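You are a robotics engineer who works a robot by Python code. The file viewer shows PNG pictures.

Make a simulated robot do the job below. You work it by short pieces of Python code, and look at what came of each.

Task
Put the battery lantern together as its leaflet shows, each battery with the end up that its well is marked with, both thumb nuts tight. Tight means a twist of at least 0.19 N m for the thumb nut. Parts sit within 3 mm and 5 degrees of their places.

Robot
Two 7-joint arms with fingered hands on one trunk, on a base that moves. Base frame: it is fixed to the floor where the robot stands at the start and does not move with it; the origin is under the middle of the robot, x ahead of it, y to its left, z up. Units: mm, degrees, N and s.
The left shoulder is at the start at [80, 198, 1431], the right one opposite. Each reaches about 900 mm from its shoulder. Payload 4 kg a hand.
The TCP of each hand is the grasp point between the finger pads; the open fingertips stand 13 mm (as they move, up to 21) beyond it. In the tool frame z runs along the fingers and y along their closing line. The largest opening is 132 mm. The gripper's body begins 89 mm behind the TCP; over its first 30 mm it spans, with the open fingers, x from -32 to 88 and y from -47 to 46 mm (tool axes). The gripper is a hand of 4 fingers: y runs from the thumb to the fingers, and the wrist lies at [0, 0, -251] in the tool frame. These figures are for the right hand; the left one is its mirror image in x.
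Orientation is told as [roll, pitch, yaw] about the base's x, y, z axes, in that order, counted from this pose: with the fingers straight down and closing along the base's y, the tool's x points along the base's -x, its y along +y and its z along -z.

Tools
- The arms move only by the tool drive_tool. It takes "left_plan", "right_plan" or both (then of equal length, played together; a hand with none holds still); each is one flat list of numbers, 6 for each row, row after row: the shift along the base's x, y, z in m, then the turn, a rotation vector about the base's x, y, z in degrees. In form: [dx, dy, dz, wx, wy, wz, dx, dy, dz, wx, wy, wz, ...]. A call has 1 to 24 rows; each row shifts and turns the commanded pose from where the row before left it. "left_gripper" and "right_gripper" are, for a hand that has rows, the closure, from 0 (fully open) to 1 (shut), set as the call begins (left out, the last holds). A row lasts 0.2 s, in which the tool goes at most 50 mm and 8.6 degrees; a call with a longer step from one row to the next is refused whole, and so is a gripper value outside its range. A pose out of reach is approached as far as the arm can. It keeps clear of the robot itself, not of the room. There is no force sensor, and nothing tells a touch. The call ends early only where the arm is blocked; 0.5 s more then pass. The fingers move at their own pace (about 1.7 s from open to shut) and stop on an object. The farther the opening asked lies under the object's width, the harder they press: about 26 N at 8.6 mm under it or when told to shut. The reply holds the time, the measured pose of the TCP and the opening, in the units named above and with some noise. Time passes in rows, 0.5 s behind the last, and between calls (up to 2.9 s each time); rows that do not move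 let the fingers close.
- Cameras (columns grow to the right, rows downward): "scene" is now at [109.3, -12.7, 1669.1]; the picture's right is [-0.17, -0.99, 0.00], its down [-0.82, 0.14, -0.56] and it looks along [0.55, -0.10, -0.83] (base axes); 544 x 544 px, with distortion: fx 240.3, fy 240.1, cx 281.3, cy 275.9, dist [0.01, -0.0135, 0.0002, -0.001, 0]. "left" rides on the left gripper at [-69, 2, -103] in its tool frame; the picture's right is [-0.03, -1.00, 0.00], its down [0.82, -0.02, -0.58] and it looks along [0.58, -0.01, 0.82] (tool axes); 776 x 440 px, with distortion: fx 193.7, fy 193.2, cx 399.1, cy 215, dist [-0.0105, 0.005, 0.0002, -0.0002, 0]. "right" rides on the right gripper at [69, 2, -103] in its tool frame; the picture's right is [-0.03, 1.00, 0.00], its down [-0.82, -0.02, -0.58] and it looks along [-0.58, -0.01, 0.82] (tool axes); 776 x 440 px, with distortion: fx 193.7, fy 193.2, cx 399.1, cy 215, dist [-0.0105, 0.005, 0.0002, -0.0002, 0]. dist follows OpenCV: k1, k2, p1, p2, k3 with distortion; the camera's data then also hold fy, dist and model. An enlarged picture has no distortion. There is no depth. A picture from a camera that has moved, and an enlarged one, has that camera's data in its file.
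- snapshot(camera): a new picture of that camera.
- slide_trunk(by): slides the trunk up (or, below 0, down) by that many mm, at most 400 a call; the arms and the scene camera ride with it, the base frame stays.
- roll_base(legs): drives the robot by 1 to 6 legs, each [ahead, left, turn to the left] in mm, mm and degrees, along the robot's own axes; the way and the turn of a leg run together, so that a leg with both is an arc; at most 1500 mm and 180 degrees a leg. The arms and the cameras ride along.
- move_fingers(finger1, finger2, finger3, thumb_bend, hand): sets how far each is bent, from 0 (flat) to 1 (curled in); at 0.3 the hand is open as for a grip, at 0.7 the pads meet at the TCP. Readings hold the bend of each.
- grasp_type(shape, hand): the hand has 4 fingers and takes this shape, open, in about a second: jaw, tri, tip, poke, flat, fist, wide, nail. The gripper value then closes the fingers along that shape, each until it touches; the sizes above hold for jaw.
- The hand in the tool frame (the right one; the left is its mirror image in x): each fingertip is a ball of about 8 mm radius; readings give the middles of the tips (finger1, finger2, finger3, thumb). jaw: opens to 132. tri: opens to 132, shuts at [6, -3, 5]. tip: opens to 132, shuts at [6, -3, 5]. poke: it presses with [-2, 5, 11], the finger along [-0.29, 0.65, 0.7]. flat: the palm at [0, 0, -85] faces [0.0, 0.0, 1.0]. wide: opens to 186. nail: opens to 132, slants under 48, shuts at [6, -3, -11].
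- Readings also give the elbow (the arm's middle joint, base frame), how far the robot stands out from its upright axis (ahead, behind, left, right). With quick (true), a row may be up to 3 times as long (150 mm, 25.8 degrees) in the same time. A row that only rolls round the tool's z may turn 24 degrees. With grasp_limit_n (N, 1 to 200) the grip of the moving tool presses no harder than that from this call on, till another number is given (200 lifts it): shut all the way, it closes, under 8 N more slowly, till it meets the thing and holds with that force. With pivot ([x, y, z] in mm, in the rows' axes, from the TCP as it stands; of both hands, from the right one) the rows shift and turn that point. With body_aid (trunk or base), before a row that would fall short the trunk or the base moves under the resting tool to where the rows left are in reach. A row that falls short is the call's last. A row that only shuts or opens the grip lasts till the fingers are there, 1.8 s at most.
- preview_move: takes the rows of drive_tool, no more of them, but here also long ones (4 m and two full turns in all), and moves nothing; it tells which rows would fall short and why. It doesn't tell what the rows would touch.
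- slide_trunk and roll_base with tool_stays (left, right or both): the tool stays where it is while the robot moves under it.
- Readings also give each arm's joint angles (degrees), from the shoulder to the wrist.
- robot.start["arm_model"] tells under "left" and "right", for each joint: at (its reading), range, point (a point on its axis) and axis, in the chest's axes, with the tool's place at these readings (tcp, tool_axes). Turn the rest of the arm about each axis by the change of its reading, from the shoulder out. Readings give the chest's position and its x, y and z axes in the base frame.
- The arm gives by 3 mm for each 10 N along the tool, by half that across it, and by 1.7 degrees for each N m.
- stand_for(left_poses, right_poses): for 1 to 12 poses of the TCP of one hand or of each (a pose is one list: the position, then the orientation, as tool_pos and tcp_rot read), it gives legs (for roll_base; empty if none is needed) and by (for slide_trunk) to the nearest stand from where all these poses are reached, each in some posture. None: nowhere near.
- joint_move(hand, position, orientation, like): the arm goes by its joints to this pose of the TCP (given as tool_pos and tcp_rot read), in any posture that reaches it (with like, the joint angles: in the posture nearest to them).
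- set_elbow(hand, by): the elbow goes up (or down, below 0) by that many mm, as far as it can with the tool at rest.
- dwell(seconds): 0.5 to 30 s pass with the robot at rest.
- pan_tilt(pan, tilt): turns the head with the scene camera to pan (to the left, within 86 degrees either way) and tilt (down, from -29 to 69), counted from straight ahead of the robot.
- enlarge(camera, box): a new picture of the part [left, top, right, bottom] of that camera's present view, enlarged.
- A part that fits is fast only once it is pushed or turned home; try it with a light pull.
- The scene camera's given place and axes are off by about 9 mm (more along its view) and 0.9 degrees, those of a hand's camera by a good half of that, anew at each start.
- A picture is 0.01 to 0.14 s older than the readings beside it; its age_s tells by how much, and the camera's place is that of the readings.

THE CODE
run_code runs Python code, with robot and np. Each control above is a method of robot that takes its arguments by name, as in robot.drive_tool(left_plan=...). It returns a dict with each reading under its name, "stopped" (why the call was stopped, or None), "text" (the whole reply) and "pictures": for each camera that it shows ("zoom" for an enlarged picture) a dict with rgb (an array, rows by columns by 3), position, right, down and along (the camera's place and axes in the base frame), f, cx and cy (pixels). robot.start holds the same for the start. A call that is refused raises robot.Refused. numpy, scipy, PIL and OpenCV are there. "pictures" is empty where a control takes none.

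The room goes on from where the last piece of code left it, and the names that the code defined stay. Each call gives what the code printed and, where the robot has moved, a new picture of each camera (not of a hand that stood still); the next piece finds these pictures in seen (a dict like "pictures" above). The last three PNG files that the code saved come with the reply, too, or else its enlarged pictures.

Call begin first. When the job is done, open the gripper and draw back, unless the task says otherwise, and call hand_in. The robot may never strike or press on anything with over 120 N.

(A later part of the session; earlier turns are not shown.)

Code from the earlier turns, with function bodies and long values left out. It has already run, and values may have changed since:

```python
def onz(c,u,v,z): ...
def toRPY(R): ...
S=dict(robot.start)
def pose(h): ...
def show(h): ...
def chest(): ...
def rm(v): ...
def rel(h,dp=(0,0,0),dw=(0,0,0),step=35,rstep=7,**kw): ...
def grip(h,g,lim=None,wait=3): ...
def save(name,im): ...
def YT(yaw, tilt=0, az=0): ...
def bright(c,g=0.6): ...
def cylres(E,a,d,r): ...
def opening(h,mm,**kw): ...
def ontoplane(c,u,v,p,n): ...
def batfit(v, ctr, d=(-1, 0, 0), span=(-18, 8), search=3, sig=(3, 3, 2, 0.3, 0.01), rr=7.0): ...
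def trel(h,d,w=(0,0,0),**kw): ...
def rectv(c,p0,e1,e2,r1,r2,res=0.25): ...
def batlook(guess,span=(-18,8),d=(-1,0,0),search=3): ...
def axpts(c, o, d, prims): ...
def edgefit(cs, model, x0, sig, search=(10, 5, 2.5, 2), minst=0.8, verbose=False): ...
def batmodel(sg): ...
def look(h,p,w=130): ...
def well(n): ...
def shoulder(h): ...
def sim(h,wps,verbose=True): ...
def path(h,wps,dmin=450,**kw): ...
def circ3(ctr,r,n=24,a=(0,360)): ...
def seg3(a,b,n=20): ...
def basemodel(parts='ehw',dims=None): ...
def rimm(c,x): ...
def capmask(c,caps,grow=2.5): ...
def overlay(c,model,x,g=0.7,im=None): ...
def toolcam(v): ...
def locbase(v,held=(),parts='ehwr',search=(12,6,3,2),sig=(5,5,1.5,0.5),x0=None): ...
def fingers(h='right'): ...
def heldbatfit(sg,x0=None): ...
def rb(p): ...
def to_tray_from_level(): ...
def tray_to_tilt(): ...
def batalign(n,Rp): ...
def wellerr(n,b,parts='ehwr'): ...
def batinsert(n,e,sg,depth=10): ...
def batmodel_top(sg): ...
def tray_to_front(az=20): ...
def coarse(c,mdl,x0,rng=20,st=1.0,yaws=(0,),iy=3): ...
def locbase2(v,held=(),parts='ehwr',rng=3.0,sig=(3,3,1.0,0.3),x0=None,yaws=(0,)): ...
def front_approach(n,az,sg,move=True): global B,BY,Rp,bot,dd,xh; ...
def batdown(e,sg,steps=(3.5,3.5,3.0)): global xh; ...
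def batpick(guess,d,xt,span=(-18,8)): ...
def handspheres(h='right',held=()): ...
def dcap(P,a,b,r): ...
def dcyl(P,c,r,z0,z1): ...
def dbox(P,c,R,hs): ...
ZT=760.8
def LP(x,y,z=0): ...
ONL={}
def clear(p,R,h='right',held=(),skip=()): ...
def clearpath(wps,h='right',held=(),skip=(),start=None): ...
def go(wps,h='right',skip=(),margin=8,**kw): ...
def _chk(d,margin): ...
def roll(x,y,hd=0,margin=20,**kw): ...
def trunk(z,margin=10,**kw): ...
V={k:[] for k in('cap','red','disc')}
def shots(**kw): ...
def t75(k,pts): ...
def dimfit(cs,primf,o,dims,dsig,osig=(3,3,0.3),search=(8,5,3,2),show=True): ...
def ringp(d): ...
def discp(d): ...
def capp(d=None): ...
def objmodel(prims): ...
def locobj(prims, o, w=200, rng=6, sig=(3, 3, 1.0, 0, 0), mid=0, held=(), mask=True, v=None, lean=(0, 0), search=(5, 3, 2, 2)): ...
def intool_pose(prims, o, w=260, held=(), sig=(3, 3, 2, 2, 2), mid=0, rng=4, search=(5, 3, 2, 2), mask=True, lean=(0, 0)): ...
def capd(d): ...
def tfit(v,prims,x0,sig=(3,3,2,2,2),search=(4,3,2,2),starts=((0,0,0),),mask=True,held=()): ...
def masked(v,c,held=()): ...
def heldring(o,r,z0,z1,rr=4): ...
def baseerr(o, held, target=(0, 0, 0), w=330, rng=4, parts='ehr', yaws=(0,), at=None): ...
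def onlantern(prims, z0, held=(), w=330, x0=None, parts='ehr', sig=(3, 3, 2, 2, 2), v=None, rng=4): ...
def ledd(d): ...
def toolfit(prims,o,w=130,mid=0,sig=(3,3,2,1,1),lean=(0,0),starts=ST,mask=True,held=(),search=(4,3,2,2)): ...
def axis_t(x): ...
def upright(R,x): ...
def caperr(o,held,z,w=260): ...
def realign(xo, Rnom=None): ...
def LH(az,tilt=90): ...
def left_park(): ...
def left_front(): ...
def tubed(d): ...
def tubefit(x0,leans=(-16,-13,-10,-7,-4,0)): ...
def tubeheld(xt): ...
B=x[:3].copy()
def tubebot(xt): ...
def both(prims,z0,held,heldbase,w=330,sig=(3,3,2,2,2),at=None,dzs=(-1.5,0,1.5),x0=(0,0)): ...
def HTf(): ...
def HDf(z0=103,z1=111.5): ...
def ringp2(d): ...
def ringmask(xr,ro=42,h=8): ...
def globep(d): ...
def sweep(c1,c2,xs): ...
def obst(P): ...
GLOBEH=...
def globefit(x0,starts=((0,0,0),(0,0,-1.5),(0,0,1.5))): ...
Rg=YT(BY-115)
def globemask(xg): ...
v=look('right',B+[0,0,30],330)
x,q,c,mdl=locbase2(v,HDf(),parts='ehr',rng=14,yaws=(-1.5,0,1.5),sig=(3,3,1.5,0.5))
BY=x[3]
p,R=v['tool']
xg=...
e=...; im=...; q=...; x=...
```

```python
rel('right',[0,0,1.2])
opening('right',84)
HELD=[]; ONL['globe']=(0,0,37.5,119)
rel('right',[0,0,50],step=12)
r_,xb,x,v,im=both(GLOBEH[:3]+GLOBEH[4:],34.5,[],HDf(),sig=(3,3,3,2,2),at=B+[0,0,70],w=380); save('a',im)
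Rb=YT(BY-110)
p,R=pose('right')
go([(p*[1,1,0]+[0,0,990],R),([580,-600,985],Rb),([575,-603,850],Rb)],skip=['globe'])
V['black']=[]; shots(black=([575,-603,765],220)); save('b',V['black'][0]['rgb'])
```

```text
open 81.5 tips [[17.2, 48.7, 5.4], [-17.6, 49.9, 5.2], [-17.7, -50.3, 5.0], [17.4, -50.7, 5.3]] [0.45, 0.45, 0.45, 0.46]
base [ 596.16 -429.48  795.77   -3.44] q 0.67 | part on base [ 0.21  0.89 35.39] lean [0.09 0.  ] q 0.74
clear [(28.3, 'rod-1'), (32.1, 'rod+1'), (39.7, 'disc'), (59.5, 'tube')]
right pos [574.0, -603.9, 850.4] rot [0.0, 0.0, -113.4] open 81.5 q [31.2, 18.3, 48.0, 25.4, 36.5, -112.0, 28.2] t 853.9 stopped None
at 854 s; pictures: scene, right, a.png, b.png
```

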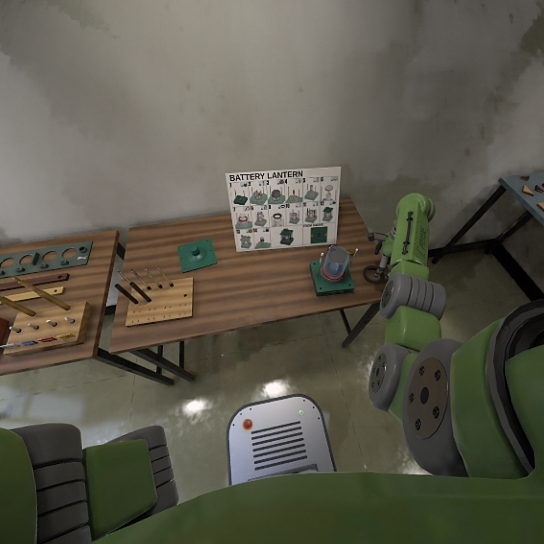

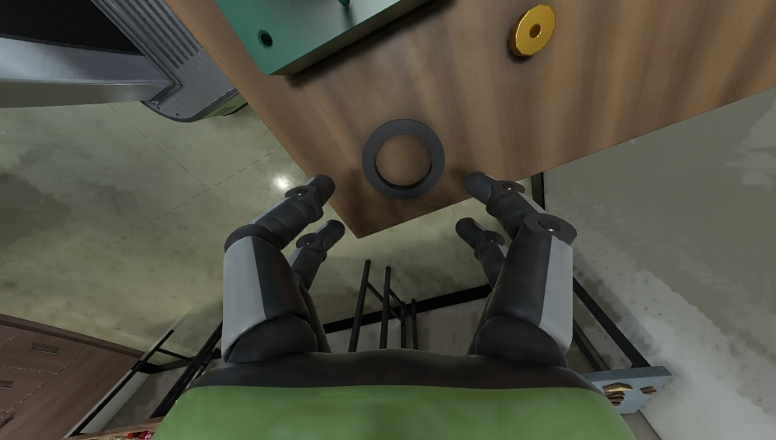

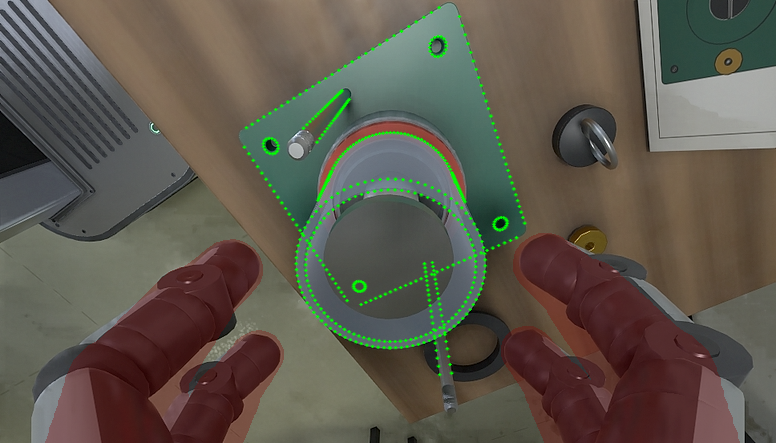

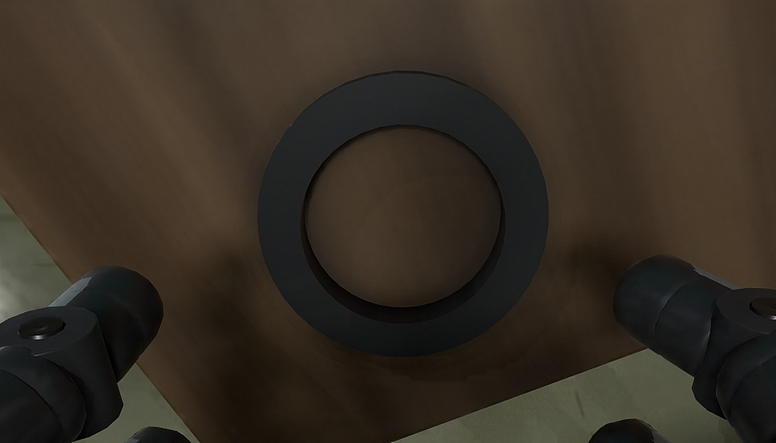

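```python
c=masked(V['black'][0],toolcam(V['black'][0])); print(onz(V['black'][0],403,213,ZT+10))
opening('right',100)
go([([577,-603,800],Rb)],fix=1)
shots(black=([577,-603,765],210))
cs=[masked(v,toolcam(v)) for v in V['black']]
o=onz(V['black'][0],403,212,ZT+12); o[2]=ZT
def blackp(d):
    ro,ri,h=d
    return [('c',h,ro,-180,180,80),('c',h,ri,-180,180,80),('c',0,ri,130,230,30)]
oK,dK,ims=dimfit(cs,blackp,o,[42,29.5,12],[2,2,4],osig=(3,3,0.5),search=(14,10,6,4,2)); save('a',ims[0]); save('b',ims[1]); save('c',bright(V['black'][1],0.5))
```

```text
[ 580.55 -597.53  770.8 ]
open 97.6 tips [[18.0, 58.3, 5.1], [-17.9, 58.3, 5.0], [-18.3, -57.9, 5.1], [18.2, -58.3, 4.1]] [0.4, 0.4, 0.4, 0.41]
clear [(20.2, 'rod-1'), (25.8, 'table'), (41.5, 'globe'), (52.4, 'disc')]
right pos [577.3, -603.0, 801.6] rot [0.0, 0.0, -113.4] open 97.6 q [31.1, 22.8, 38.1, 23.9, 31.7, -102.2, 23.7] t 857.5 stopped None
o [ 578.34 -601.13  760.6 ] dims [44.41 28.07  2.28] q 0.45
at 857 s; pictures: scene, right, a.png, b.png, c.png
```

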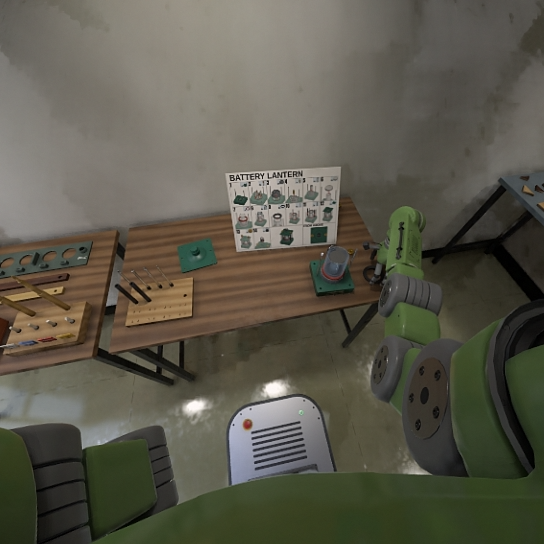

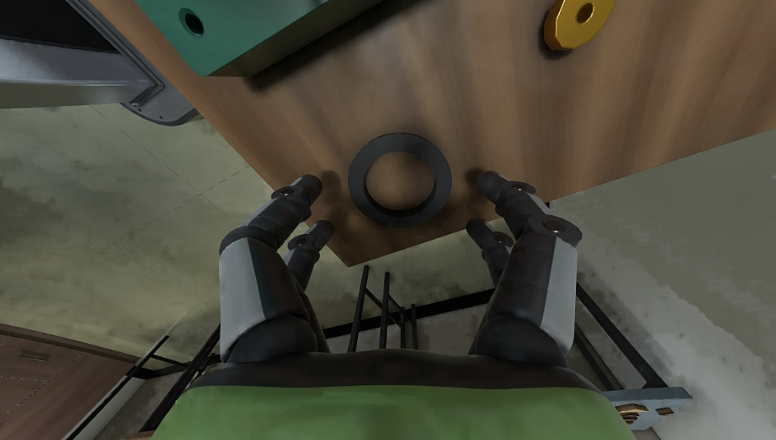

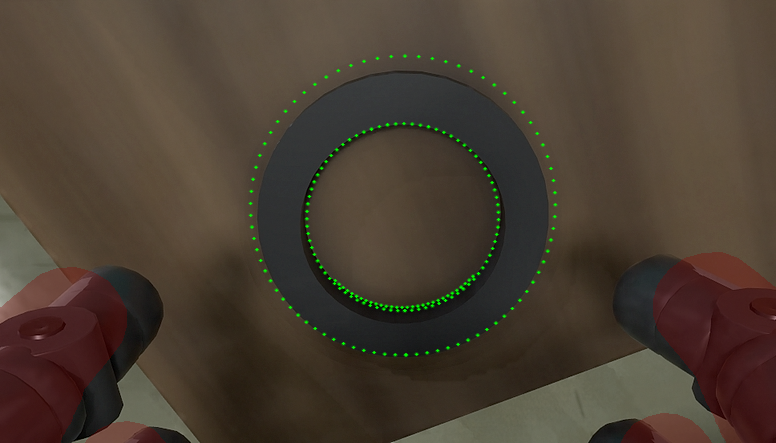

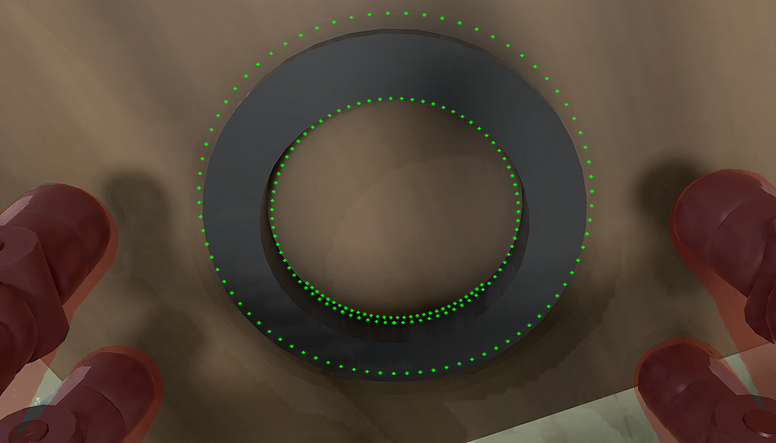

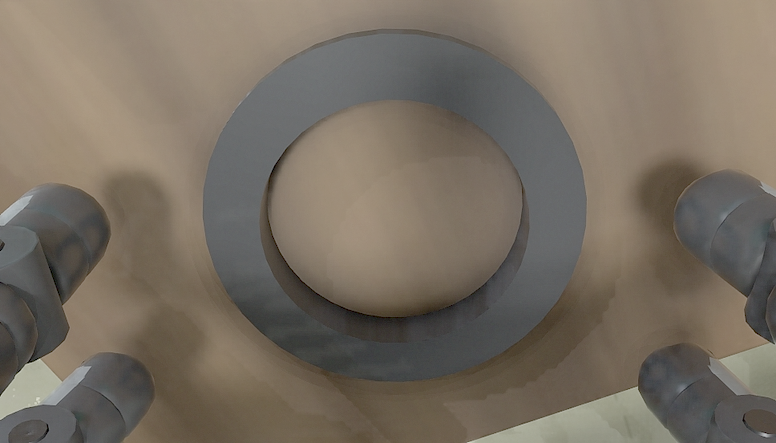

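```python
from scipy.optimize import least_squares
pts=[dict(o=[(258,213),(549,213),(403,73),(403,357)],i=[(301,220),(505,220),(403,124),(403,323)],b=[(403,307)]),dict(o=[(203,208),(587,208),(395,33),(395,381)],i=[(260,213),(530,213),(395,100),(395,343)],b=[(395,317)])]
def res(x):
    r=[]
    for c,P in zip(cs,pts):
        for k,z,rad in(('o',ZT+x[4],x[2]),('i',ZT+x[4],x[3]),('b',ZT,x[3])):
            for uv in P[k]: r.append(np.linalg.norm(onz(c,*uv,z)[:2]-x[:2])-rad)
    return r
s=least_squares(res,[580,-598,42,29,10]); print(s.x,np.round(s.fun,1))
def blackp(d):
    ro,ri,h,t=d
    return [('c',h,ro,-180,180,80),('c',h,ri,-180,180,80),('c',0,ri,130,230,30),('c',h-t,ro,-30,30,14)]
oK,dK,ims=dimfit(cs,blackp,[s.x[0],s.x[1],ZT],np.r_[s.x[2:],3],[1,1,1,1.5],osig=(3,3,0.5),search=(4,3,2,2)); save('a',ims[0]); save('b',ims[1])
```

```text
[ 578.84 -600.36   41.18   29.04   10.23] [-0.5  0.2 -0.7  0.9 -0.4  0.1 -0.6  0.8  0.5  0.4 -0.3  0.7 -0.7  0.5 -0.   0.6 -0.4 -1. ]
o [ 578.76 -600.04  760.74] dims [41.01 29.   11.03  4.02] q 0.96
at 857 s; pictures: a.png, b.png
```

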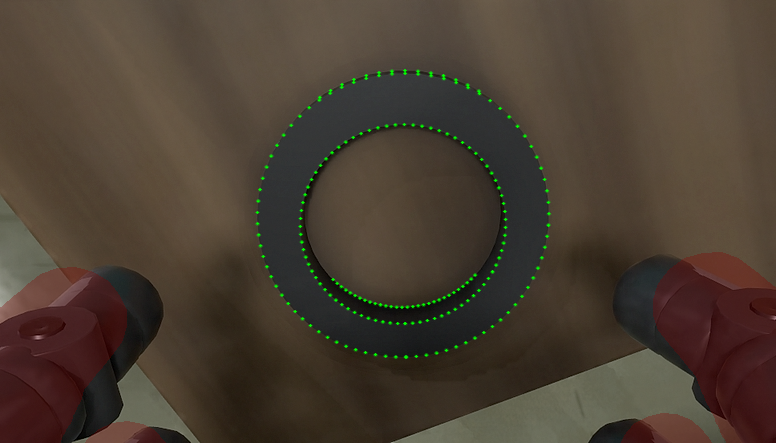

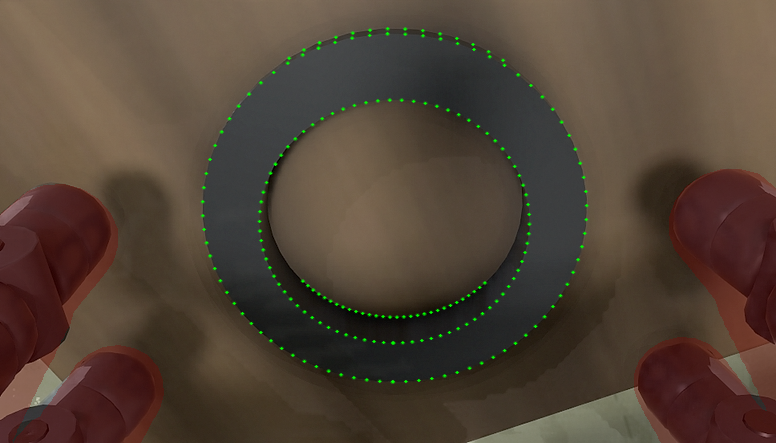

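```python
BLACKP=blackp(dK)
opening('right',86,lim=6)
x,q,im=locobj(BLACKP,oK,w=200,rng=2,sig=(3,3,2,0,0))
p,R=pose('right'); d=x[:3]+[0,0,15.5]-p; print(d)
rel('right',d,step=6)
x,q,im=locobj(BLACKP,oK,w=200,rng=2,sig=(3,3,2,0,0))
p,R=pose('right'); t=R.T@(x[:3]-p); trel('right',[t[0],t[1],t[2]-13.9])
x,q,im=locobj(BLACKP,oK,w=200,rng=2,sig=(3,3,2,0,0)); save('a',im)
```

```text
open 84.4 tips [[18.2, 50.1, 4.8], [-17.0, 49.8, 5.5], [-18.4, -50.9, 5.0], [17.6, -50.6, 4.4]] [0.44, 0.44, 0.44, 0.45]
obj [ 578.94 -599.45  760.7     0.      0.  ] q 0.99 in tool [ 3.91  0.1  41.  ]
[  1.64   3.55 -25.5 ]
obj [ 579.33 -599.55  759.28    0.      0.  ] q 0.96 in tool [-0.08 -0.05 15.52]
obj [ 580.17 -599.87  760.1     0.      0.  ] q 0.96 in tool [ 0.25 -0.28 14.2 ]
at 862 s; pictures: scene, right, a.png
```

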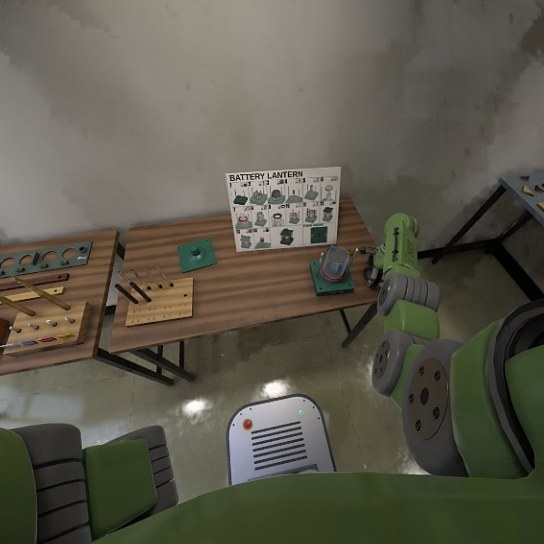

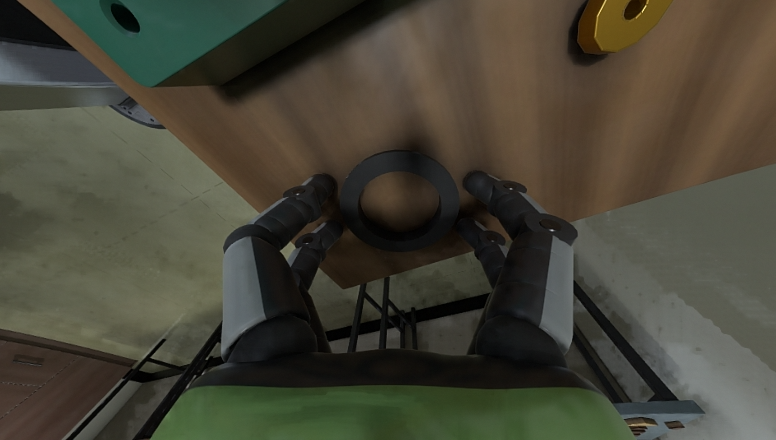

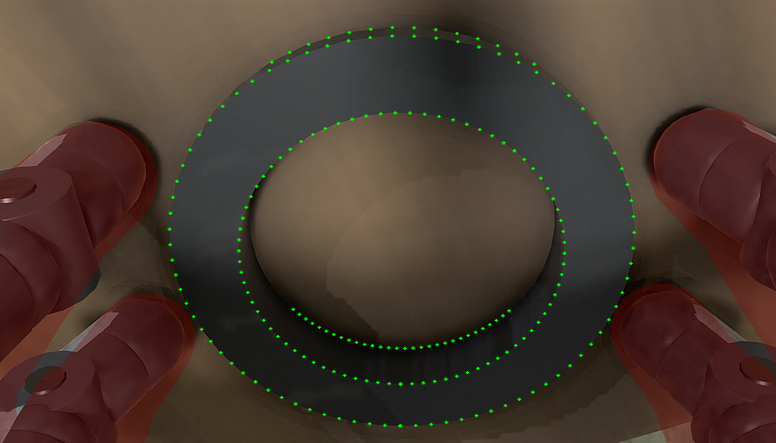

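```python
rel('right',[0,0,-0.6])
grip('right',0.56,lim=6)
rel('right',[0,0,12],step=4)
xk,q,im=toolfit(BLACKP,[0,0,13.7],w=200,sig=(3,3,2,2,2)); save('a',im); print(S['right_fingertips'])
```

```text
open 69.4 tips [[18.1, 41.0, 5.0], [-18.8, 40.9, 4.9], [-18.7, -42.6, 5.7], [17.9, -43.6, 4.7]] [0.5, 0.5, 0.49, 0.48]
in tool [ 0.49 -1.6  14.    0.09 -0.09] q 0.85
[[18.1, 41.0, 5.0], [-18.8, 40.9, 4.9], [-18.7, -42.6, 5.7], [17.9, -43.6, 4.7]]
at 866 s; pictures: scene, right, a.png
```

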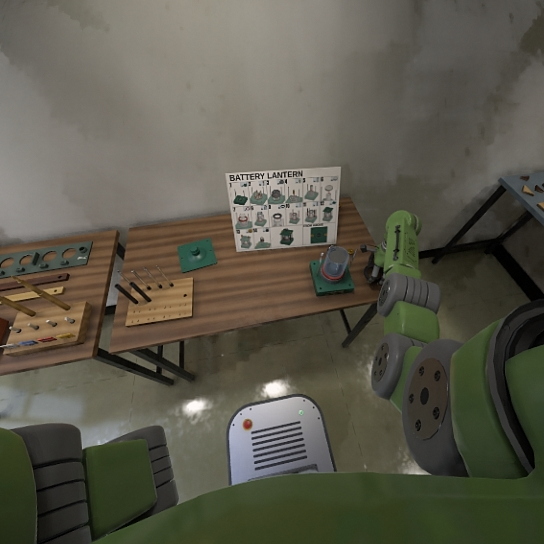

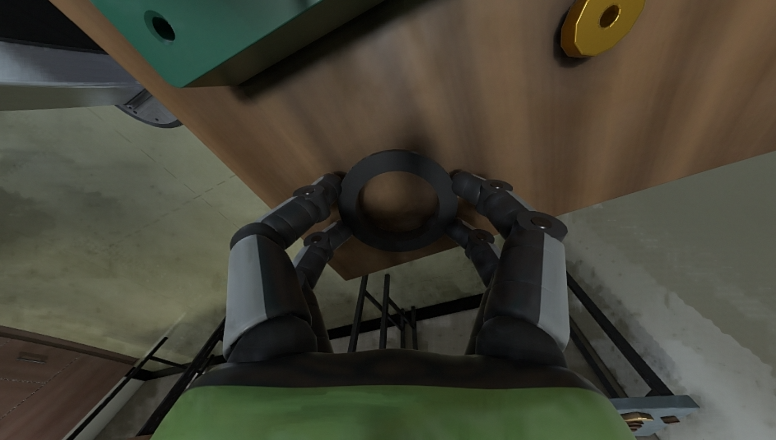

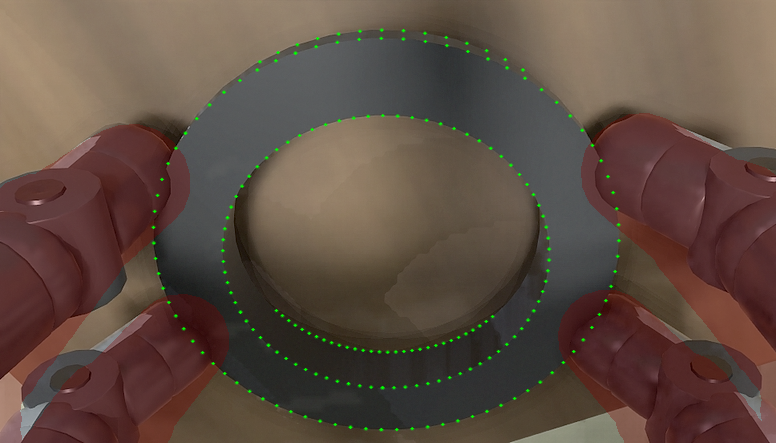

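```python
HELD=heldring(xk[:2],41,xk[2]-11,xk[2]-3)
p,R=pose('right'); Rb=YT(BY-112)
go([(p+[0,-8,60],Rb),([580,-600,985],Rb),(LP(0,0,189),Rb),(LP(0,0,165),Rb)],skip=['table'],step=22,fix=1)
xk,q,im=toolfit(BLACKP,xk,w=200,sig=(3,3,2,2,2)); save('b',im)
def blackmask(xk): return heldring(xk[:2],41.3,xk[2]-12,xk[2]-4,rr=4)+heldring(xk[:2],36,xk[2]-12,xk[2],rr=4)
r_,xb,x,v,im=both(GLOBEH[:3]+GLOBEH[4:],35,blackmask(xk),HDf(),sig=(3,3,0.5,0.3,0.3),at=B+[0,0,70],w=340,dzs=(0,)); save('a',im)
```

```text
clear [(19.2, 'rod-1'), (19.8, 'rod+1'), (32.9, 'globe'), (42.7, 'disc')]
right pos [595.3, -430.4, 961.0] rot [0.3, 0.0, -115.4] open 69.8 q [12.3, 1.6, 83.9, 18.4, 47.4, -130.4, 60.0] t 872.7 stopped None
in tool [ 0.68 -1.62 13.99  0.13 -0.1 ] q 0.84
base [ 595.79 -429.88  794.87   -3.64] q 0.60 | part on base [ 0.1   0.79 35.32] lean [-0.04  0.07] q 0.57
at 873 s; pictures: scene, right, b.png, a.png
```

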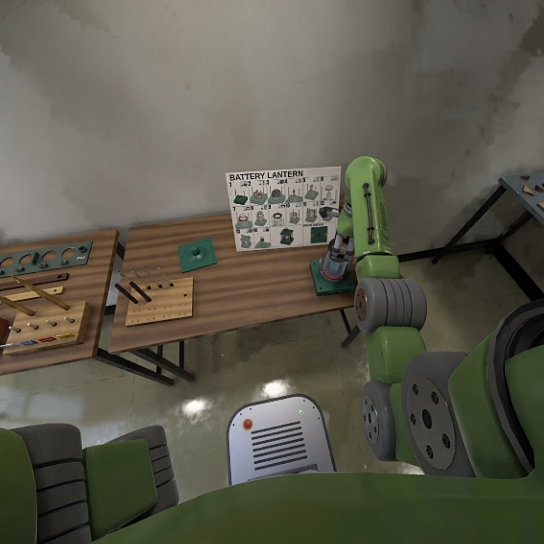

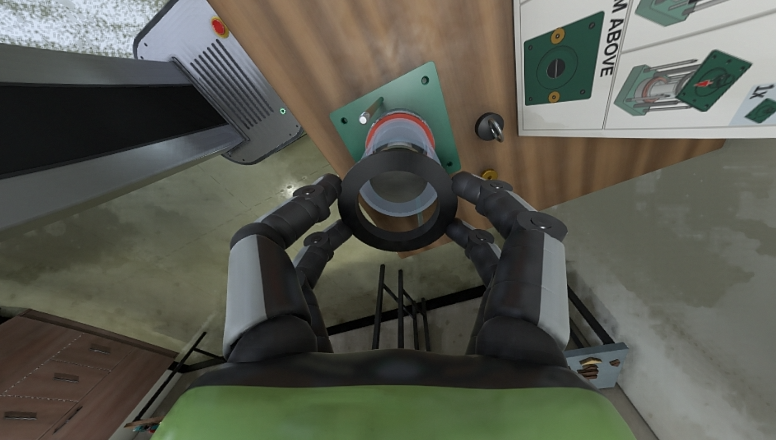

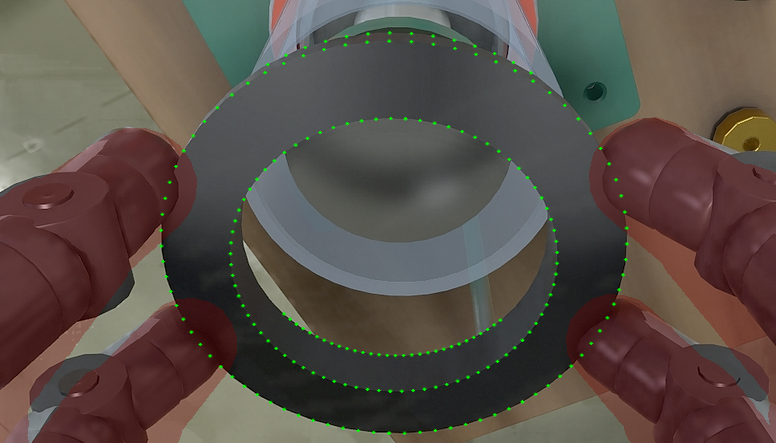

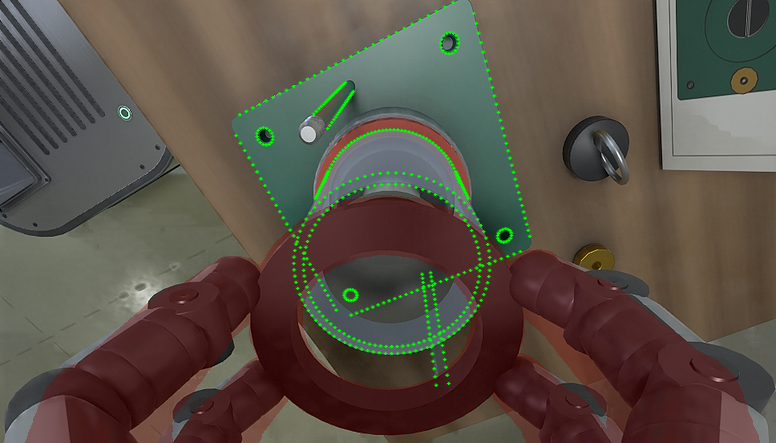

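```python
B[:2]=xb[:2]; BY=xb[3]
GT=np.array([0.05,0.85,119.5])
p,R=v['tool']; e=xb[:3]+rm([0,0,xb[3]])@(GT+[0,0,4])-(p+R@xk[:3]); print(e)
rel('right',[e[0],e[1],0]); rel('right',[0,0,e[2]],step=10)
def HGf():
    p,R=pose('right'); return [('cyl',R.T@(LP(0,0,35)-p),R.T@(LP(0,0,120)-p),37.5)]
for i in range(3):
    e,x,im=baseerr(xk[:3],blackmask(xk)+HGf(),target=GT,w=320)
    if np.linalg.norm(e[:2])<0.5: break
    rel('right',[e[0]*0.7,e[1]*0.7,0])
save('a',im)
```

```text
[  1.7    0.09 -28.63]
base [ 596.78 -430.26  795.65   -3.66] q 0.53 err [ 0.71  0.6  -4.45]
base [ 595.99 -430.81  796.42   -3.65] q 0.53 err [ 0.2   0.06 -4.88]
at 875 s; pictures: scene, right, a.png
```

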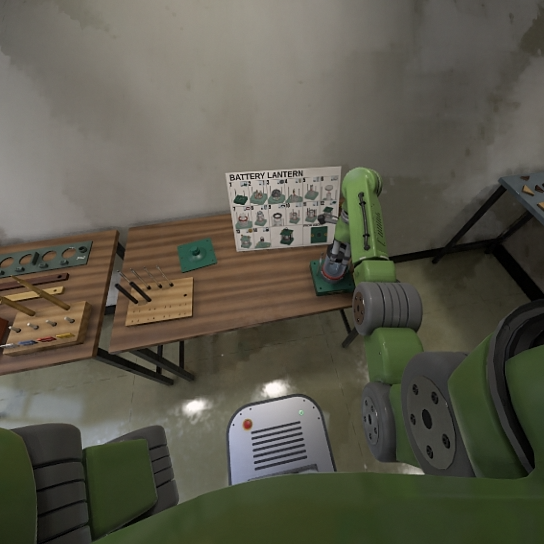

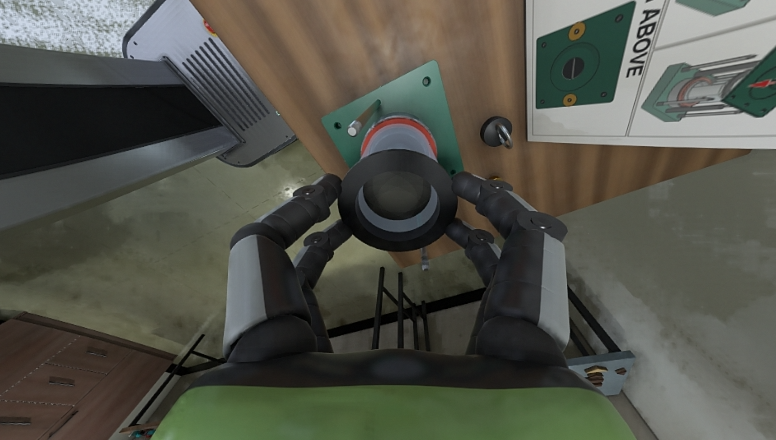

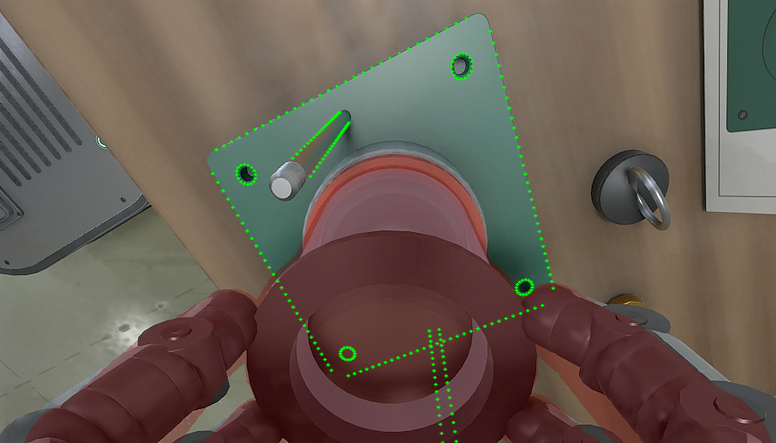

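```python
B[:2]=x[:2]
for dz in(-7,-3,-2,-1):
    rel('right',[0,0,dz],step=2.5)
    xk2,q,im=toolfit(BLACKP,xk,w=200,sig=(3,3,2,2,2),starts=((0,0,0),)); save('b',im)
    e,x,im=baseerr(xk2[:3],blackmask(xk)+HGf(),target=GT,w=320)
    if abs(xk2[2]-xk[2])>0.3 or np.abs(xk2[3:]-xk[3:]).max()>0.8: break
```

```text
in tool [ 0.72 -1.63 13.95  0.09 -0.08] q 0.85
base [ 595.18 -430.3   796.07   -3.59] q 0.49 err [-0.01 -0.45  1.53]
in tool [ 0.72 -1.65 13.94  0.05 -0.13] q 0.85
base [ 595.7  -430.59  795.59   -3.62] q 0.51 err [ 0.13 -0.45  4.35]
in tool [ 0.72 -1.64 13.93  0.03 -0.13] q 0.83
base [ 596.74 -429.76  794.82   -3.64] q 0.48 err [ 0.27 -1.02  6.26]
in tool [ 0.7  -1.72 13.76  0.12  0.18] q 0.83
base [ 596.36 -430.14  794.35   -3.62] q 0.51 err [-0.44 -1.21  6.92]
at 878 s; pictures: scene, right, b.png
```

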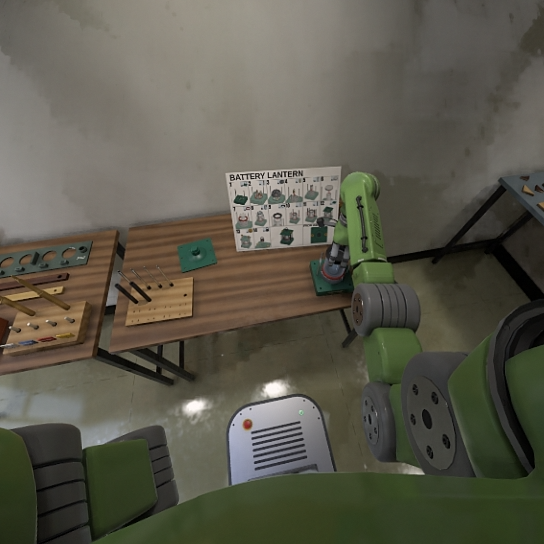

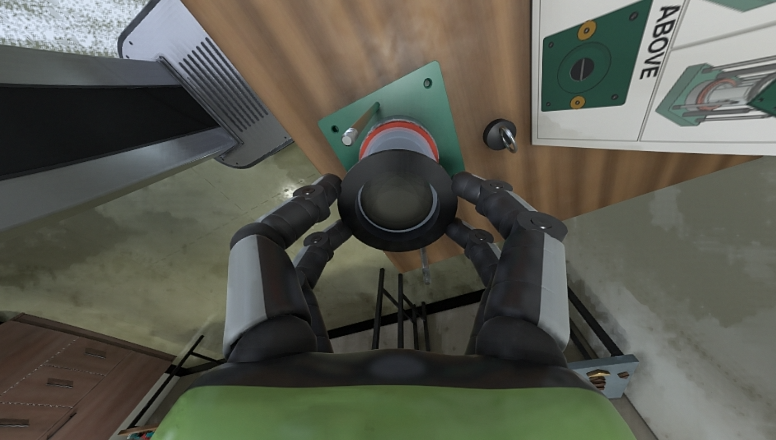

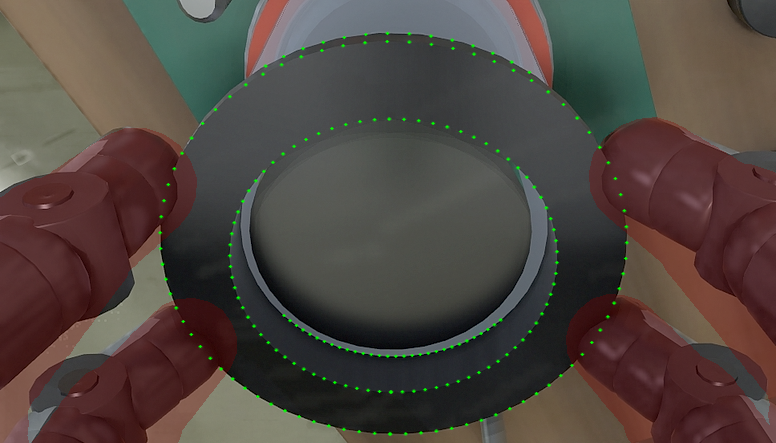

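```python
rel('right',[0,0,0.5])
opening('right',90)
HELD=[]; ONL['black']=(0,0,41,124)
rel('right',[0,0,35],step=10)
def HKf():
    p,R=pose('right'); return [('cyl',R.T@(LP(0,0,119)-p),R.T@(LP(0,0,124)-p),41.5)]
r_,xb,x,v,im=both(BLACKP,112.5,[],HGf()+HKf(),sig=(3,3,3,2,2),at=B+[0,0,70],w=340); save('a',im)
p,R=pose('right'); Rs=YT(-107,30,-107)
go([(p*[1,1,0]+[0,0,975],R),([630,-300,960],YT(-107,15,-107)),([640,-280,810],Rs)],skip=['black'])
v=look('right',LP(0,0,70),300); print(v['position']); save('b',bright(v,0.7)[::-1,::-1])
```

```text
open 87.0 tips [[18.0, 53.2, 4.7], [-18.1, 53.9, 4.6], [-18.0, -51.3, 5.7], [19.6, -52.6, 6.4]] [0.43, 0.43, 0.43, 0.44]
base [ 596.8  -430.02  795.91   -3.69] q 0.57 | part on base [  0.09   2.   112.51] lean [0.12 0.24] q 0.87
clear [(26.4, 'table'), (34.0, 'rod+1'), (36.5, 'globe'), (44.2, 'rod-1')]
right pos [639.9, -280.9, 810.5] rot [0.0, -29.9, -107.0] open 87.0 q [-17.0, 46.9, 19.3, 7.1, 11.3, -110.5, 72.9] t 888.2 stopped None
[ 672.6 -174.   865.9]
at 888 s; pictures: scene, right, a.png, b.png
```

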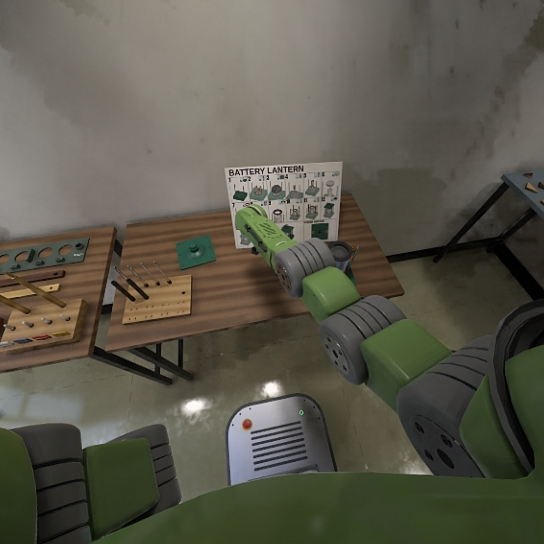

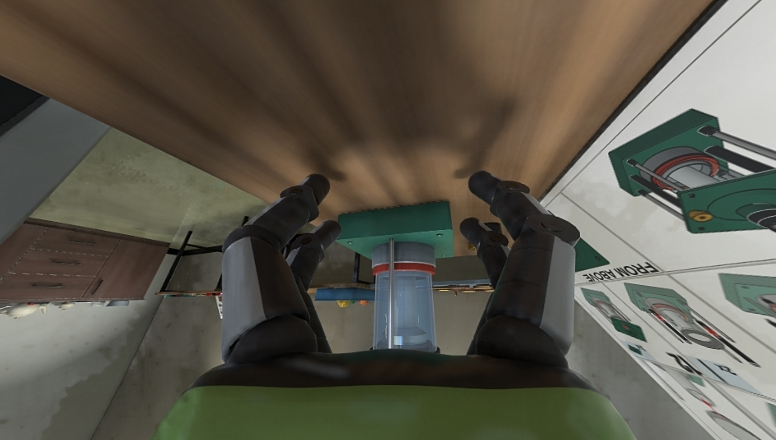

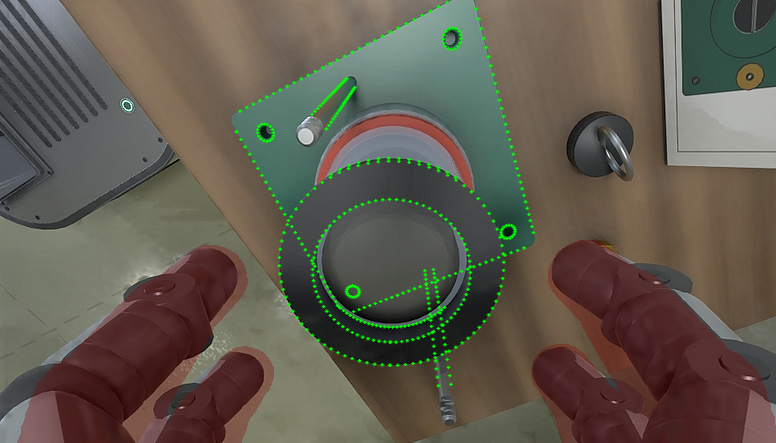

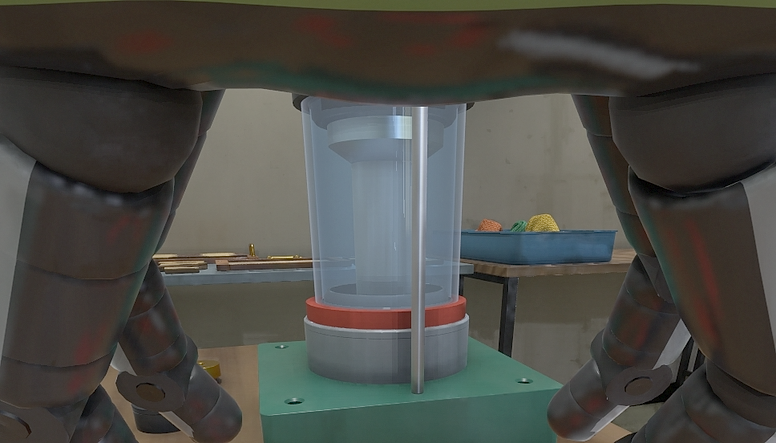

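```python
R0=YT(BY)
go([([630,-300,900],YT(-107,20,-107)),([615,-330,985],YT(-80)),(LP(0,0,189),YT(BY-30)),(LP(0,0,175),R0)],skip=['table'])
r_,xb,x,v,im=both(BLACKP,112.5,[],HGf()+HKf(),sig=(3,3,3,2,2),at=B+[0,0,70],w=340); save('a',im)
r_,xb,x,v,im=both([('c',0,37.34,-70,70,50),('s',4,60,37.34,30)],35,HKf(),HGf(),sig=(3,3,0.3,0.1,0.1),at=B+[0,0,70],w=340,dzs=(0,)); save('b',im)
```

```text
clear [(22.7, 'rod-1'), (23.9, 'rod+1'), (38.6, 'black'), (44.5, 'globe')]
right pos [595.2, -430.9, 971.2] rot [-0.1, -0.1, 0.3] open 87.0 q [12.3, 4.8, 64.3, 43.9, 60.3, -148.2, -42.8] t 896.2 stopped None
base [ 592.34 -428.93  795.04   -4.66] q 0.37 | part on base [  4.6    0.32 112.3 ] lean [-0.42  0.12] q 0.87
base [ 593.31 -429.3   795.39   -5.34] q 0.36 | part on base [-2.7 -2.7 34.8] lean [0.05 0.03] q 0.40
at 896 s; pictures: scene, right, a.png, b.png
```

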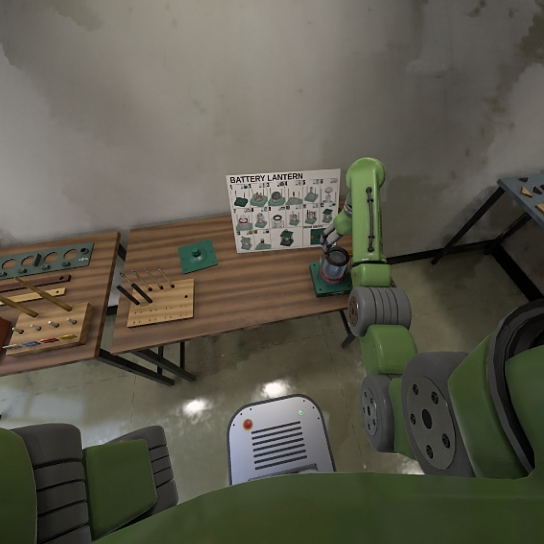

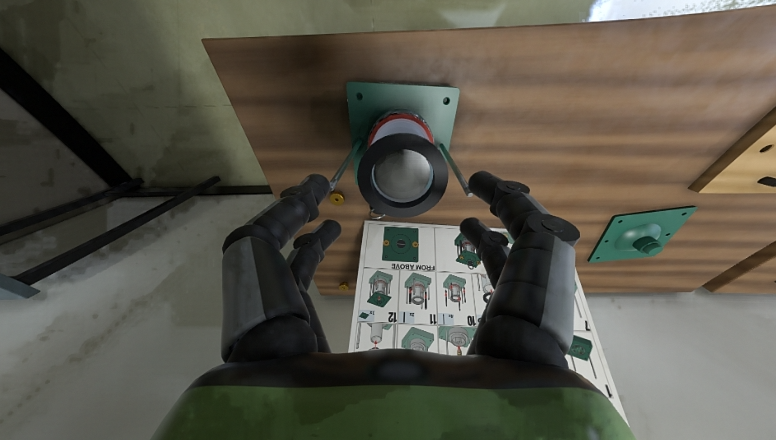

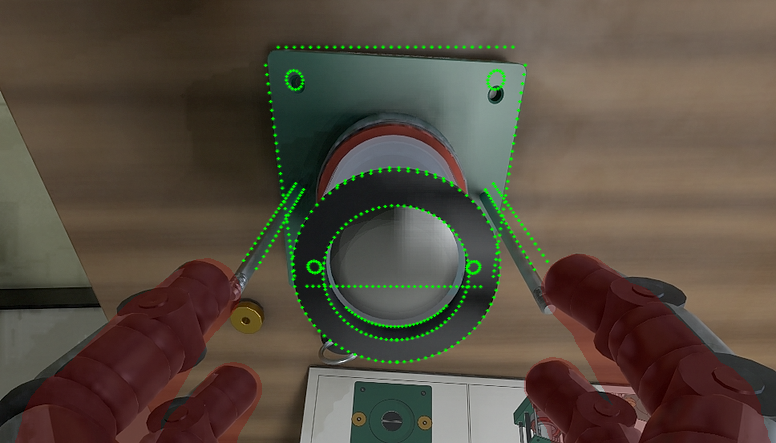

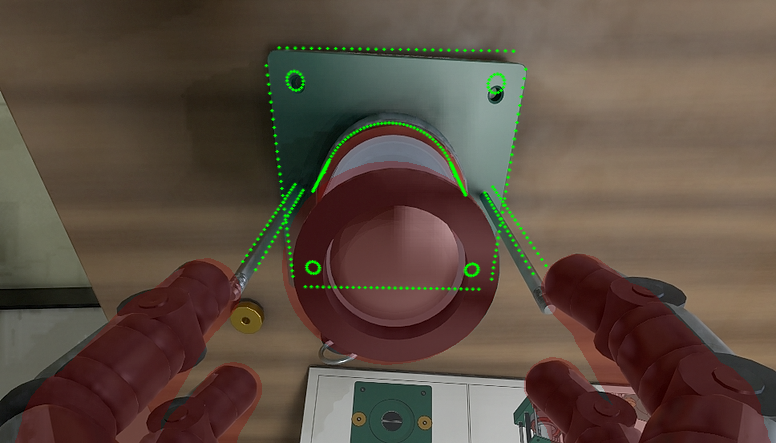

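```python
show('right'); print(chest()); print({k:S[k] for k in S if 'base' in k or 'robot' in k or 'chest' in k})
print(toRPY(v['tool'][1]),v['right'],toolcam(v)['right'])
v=look('right',B+[0,0,40],340); x,q,c,mdl=locbase2(v,HGf()+HKf(),parts='ehr',rng=8,yaws=(-5,-4,-3,-2,0,2,3,4,5),sig=(3,3,1.5,0.5)); print(x,q); save('b',overlay(c,mdl,x))
print(toRPY(v['tool'][1]),v['right'],toolcam(v)['right'])
```

```text
right pos [595.2, -430.9, 971.2] rot [-0.1, -0.1, 0.3] open 87.0 q [12.3, 4.8, 64.3, 43.9, 60.3, -148.2, -42.8] t 896.2 stopped None
(array([  49.1, -126.4, 1330.4]), array([[ 1.  ,  0.01,  0.  ],
       [-0.01,  1.  ,  0.  ],
       [-0.  , -0.  ,  1.  ]]))
{'robot x, y, heading': [47.3, -130.9, -0.4], 'chest position': [49.1, -126.4, 1330.4], 'chest axes': [[1.0, -0.0083, -0.0011], [0.0083, 1.0, -0.0009], [0.0011, 0.0008, 1.0]]}
[-0.1 -0.1  0.3] [ 0.02  1.   -0.  ] [ 0.08  1.   -0.01]
[ 596.65 -430.85  795.03   -7.2 ] 0.6212121212121212
[-0.1 -0.1  0.3] [ 0.02  1.   -0.  ] [ 0.08  1.   -0.01]
at 896 s; pictures: b.png
```

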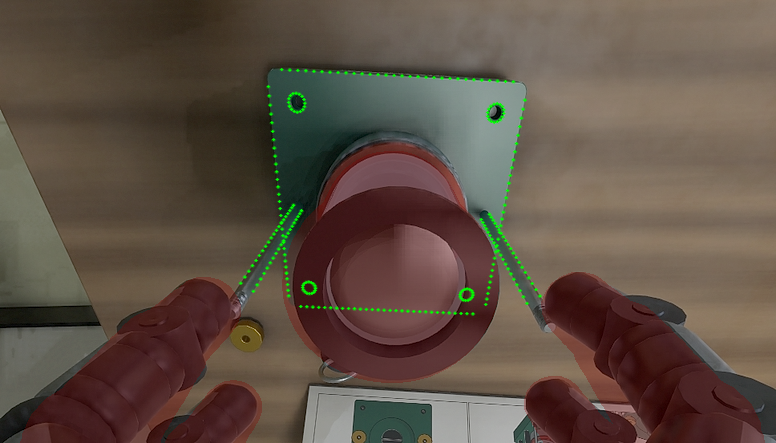

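```python
import types,dis,builtins
def gl(code):
    s={i.argval for i in dis.get_instructions(code) if i.opname=='LOAD_GLOBAL'}
    for k in code.co_consts:
        if isinstance(k,types.CodeType): s|=gl(k)
    return s
G=globals(); used={}
for n,f in list(G.items()):
    if isinstance(f,types.FunctionType) and f.__code__.co_filename.startswith('code'):
        for g_ in gl(f.__code__):
            if g_ in G and not isinstance(G[g_],(types.FunctionType,types.ModuleType,type)): used.setdefault(g_,[]).append(n)
print({k:v_[:3] for k,v_ in used.items()})
print(sorted(n for n,f in G.items() if isinstance(f,types.FunctionType)))
```

```text
{'R0': ['RPY', 'toRPY'], 'S': ['upd', 'pose', 'show'], 'AM': ['fk', 'ik', 'shoulder'], 'robot': ['play', 'prev', 'grip'], 'CAM0': ['handcam'], 'HIST': ['look'], 'cs': ['res'], 'pts': ['res'], 'ZT': ['res', '_obst'], 'D': ['cc', 'runBA'], 'SG': ['modelpt', 'well', 'basemodel'], 'FE': ['runBA'], 'allv': ['runBA'], 'sets': ['runBA'], 'B': ['runBA', 'basepose', 'pnp'], 'BY': ['basepose', 'pnp', 'well'], 'MOD': ['basepose', 'pnp', 'basemodel'], 'RC': ['camat'], 'TC': ['camat'], 'BDIM': ['locbase', 'locbase2'], 'BD2': ['heldbatfit'], 'heldbat': ['wellerr', 'front_approach'], 'TY': ['to_tray_from_level', 'tray_to_tilt', '_obst'], 'bot': ['batalign', 'front_approach'], 'xh': ['batinsert', 'front_approach', 'batdown'], 'dd': ['batinsert', 'front_approach'], 'Rp': ['front_approach'], 'OFF': ['obst', '_obst'], 'HELD': ['go', '_chk'], 'V': ['shots', 't75'], 'CAPP': ['caperr'], 'CYL': ['_obst'], 'ONL': ['_obst'], 'TUBEH': ['tubefit'], 'GLOBEH': ['globefit']}
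['HDf', 'HGf', 'HKf', 'HTf', 'HZ', 'LH', 'LP', 'RPY', 'YT', '_chk', '_look', '_obst', '_path', '_roll', '_trunk', 'axis_t', 'axpts', 'baseerr', 'basefeat', 'basemodel', 'basepose', 'batalign', 'batdown', 'batfit', 'batinsert', 'batlook', 'batmodel', 'batmodel_top', 'batpick', 'blackmask', 'blackp', 'both', 'bright', 'bundle', 'camR', 'camat', 'capd', 'caperr', 'capmask', 'capp', 'cc', 'chest', 'circ3', 'circfit', 'clear', 'clearpath', 'coarse', 'corr', 'cyledges', 'cylfit', 'cylres', 'dbox', 'dcap', 'dcyl', 'dimfit', 'discp', 'drawball', 'drawcirc', 'drawcyl', 'drawline', 'drawpt', 'edgefit', 'fingers', 'fk', 'frame', 'front_approach', 'gl', 'globefit', 'globemask', 'globep', 'go', 'goto', 'grip', 'handcam', 'handspheres', 'heldbatfit', 'heldring', 'ik', 'intool', 'intool_pose', 'least_squares', 'ledd', 'left_front', 'left_park', 'locbase', 'locbase2', 'locobj', 'look', 'masked', 'mdl', 'mkrows', 'modelpt', 'mosaic', 'mtri', 'objmodel', 'obst', 'onlantern', 'ontoplane', 'onz', 'opening', 'overlay', 'path', 'play', 'pnp', 'pose', 'prev', 'proj', 'projN', 'ray', 'rb', 'realign', 'rect', 'rectv', 'rel', 'res', 'rimm', 'ringmask', 'ringp', 'ringp2', 'rm', 'roll', 'runBA', 'rv', 'samp', 'save', 'seg3', 'shots', 'shoulder', 'show', 'sim', 'sweep', 't75', 'tfit', 'toRPY', 'to_tray_from_level', 'toolR', 'toolcam', 'toolfit', 'tray_to_front', 'tray_to_tilt', 'trel', 'tri', 'trunk', 'tubebot', 'tubed', 'tubefit', 'tubeheld', 'tweak', 'unit', 'upd', 'upright', 'well', 'wellerr', 'zoom']
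at 896 s; pictures: none, as the robot has not moved
```

```python
R0=np.diag([-1.,1,-1])
print(toRPY(pose('right')[1]),pose('right')[1])
r_,xb,x,v,im=both(BLACKP,112.5,[],HGf()+HKf(),sig=(3,3,3,2,2),at=B+[0,0,70],w=340); save('a',im)
print(v['right'],toolcam(v)['right'])
r_,xb,x,v,im=both([('c',0,37.34,-70,70,50),('s',4,60,37.34,30)],35,HKf(),HGf(),sig=(3,3,0.3,0.1,0.1),at=B+[0,0,70],w=340,dzs=(0,)); save('b',im)
```

```text
[-0.1 -0.1  0.3] [[-1.   -0.01  0.  ]
 [-0.01  1.   -0.  ]
 [-0.   -0.   -1.  ]]
base [ 596.62 -430.78  795.01   -3.55] q 0.61 | part on base [  0.07   1.9  112.36] lean [-0.39  0.1 ] q 0.88
[ 0.02  1.   -0.  ] [ 0.02  1.   -0.01]
base [ 596.61 -430.77  795.06   -3.55] q 0.61 | part on base [-0.64  0.63 34.99] lean [-0.  0.] q 0.37
at 896 s; pictures: a.png, b.png
```

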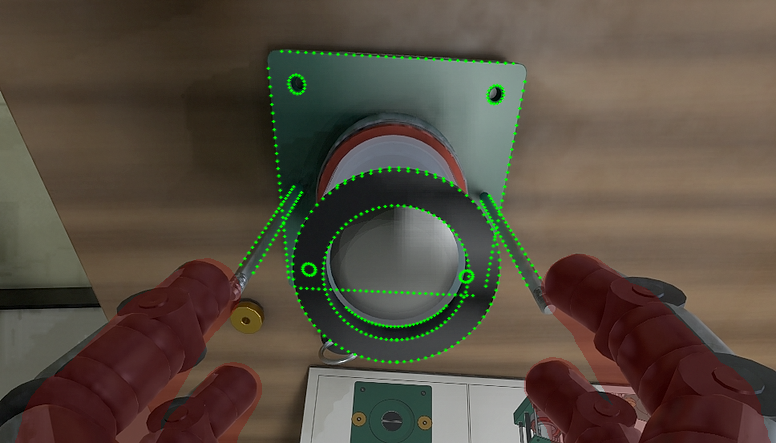

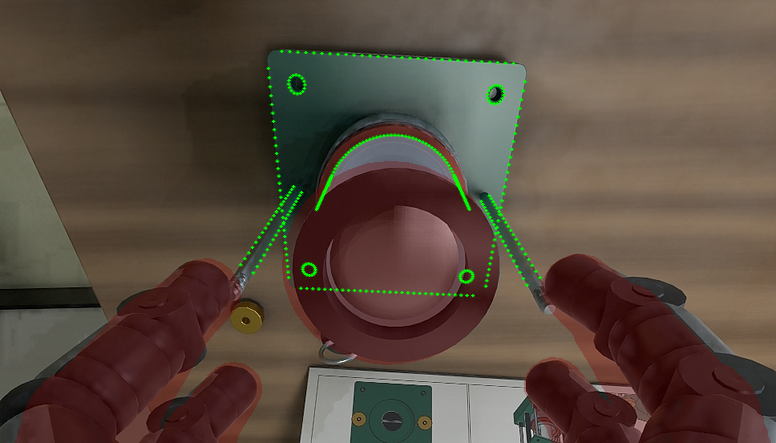

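```python
B[:2]=xb[:2]; Rb=YT(BY-105)
go([(LP(0,0,189),YT(-30)),(LP(0,0,189),Rb),(LP(0,1.9,150),Rb)])
r_,xb,x,v,im=both(BLACKP,112.5,[],HGf()+HKf(),sig=(3,3,3,2,2),at=B+[0,0,80],w=340,x0=(0,1.9))
p,R=v['tool']; d=x[:3]-(p+R@np.array([0.5,0,14.0])); print(d); rel('right',d,step=8)
opening('right',82,lim=5)
xk,q,im=toolfit(BLACKP,[0.5,0,14],w=200,sig=(3,3,2,2,2)); save('a',im)
```

```text
clear [(16.8, 'black'), (22.9, 'globe'), (24.0, 'rod-1'), (24.3, 'rod+1')]
right pos [597.4, -430.2, 943.0] rot [0.3, 0.3, -108.7] open 87.0 q [12.3, 1.3, 79.4, 21.3, 45.4, -127.0, 51.1] t 902.4 stopped None
base [ 595.52 -429.28  794.45   -3.59] q 0.53 | part on base [  0.12   1.86 112.47] lean [0.07 0.12] q 0.87
[ -1.89   2.25 -22.08]
open 81.7 tips [[17.6, 49.4, 4.7], [-18.5, 47.7, 5.9], [-17.0, -48.9, 5.1], [18.7, -49.4, 5.2]] [0.45, 0.46, 0.45, 0.46]
in tool [ 0.01  0.17 16.14  0.41  0.33] q 0.92
at 906 s; pictures: scene, right, a.png
```

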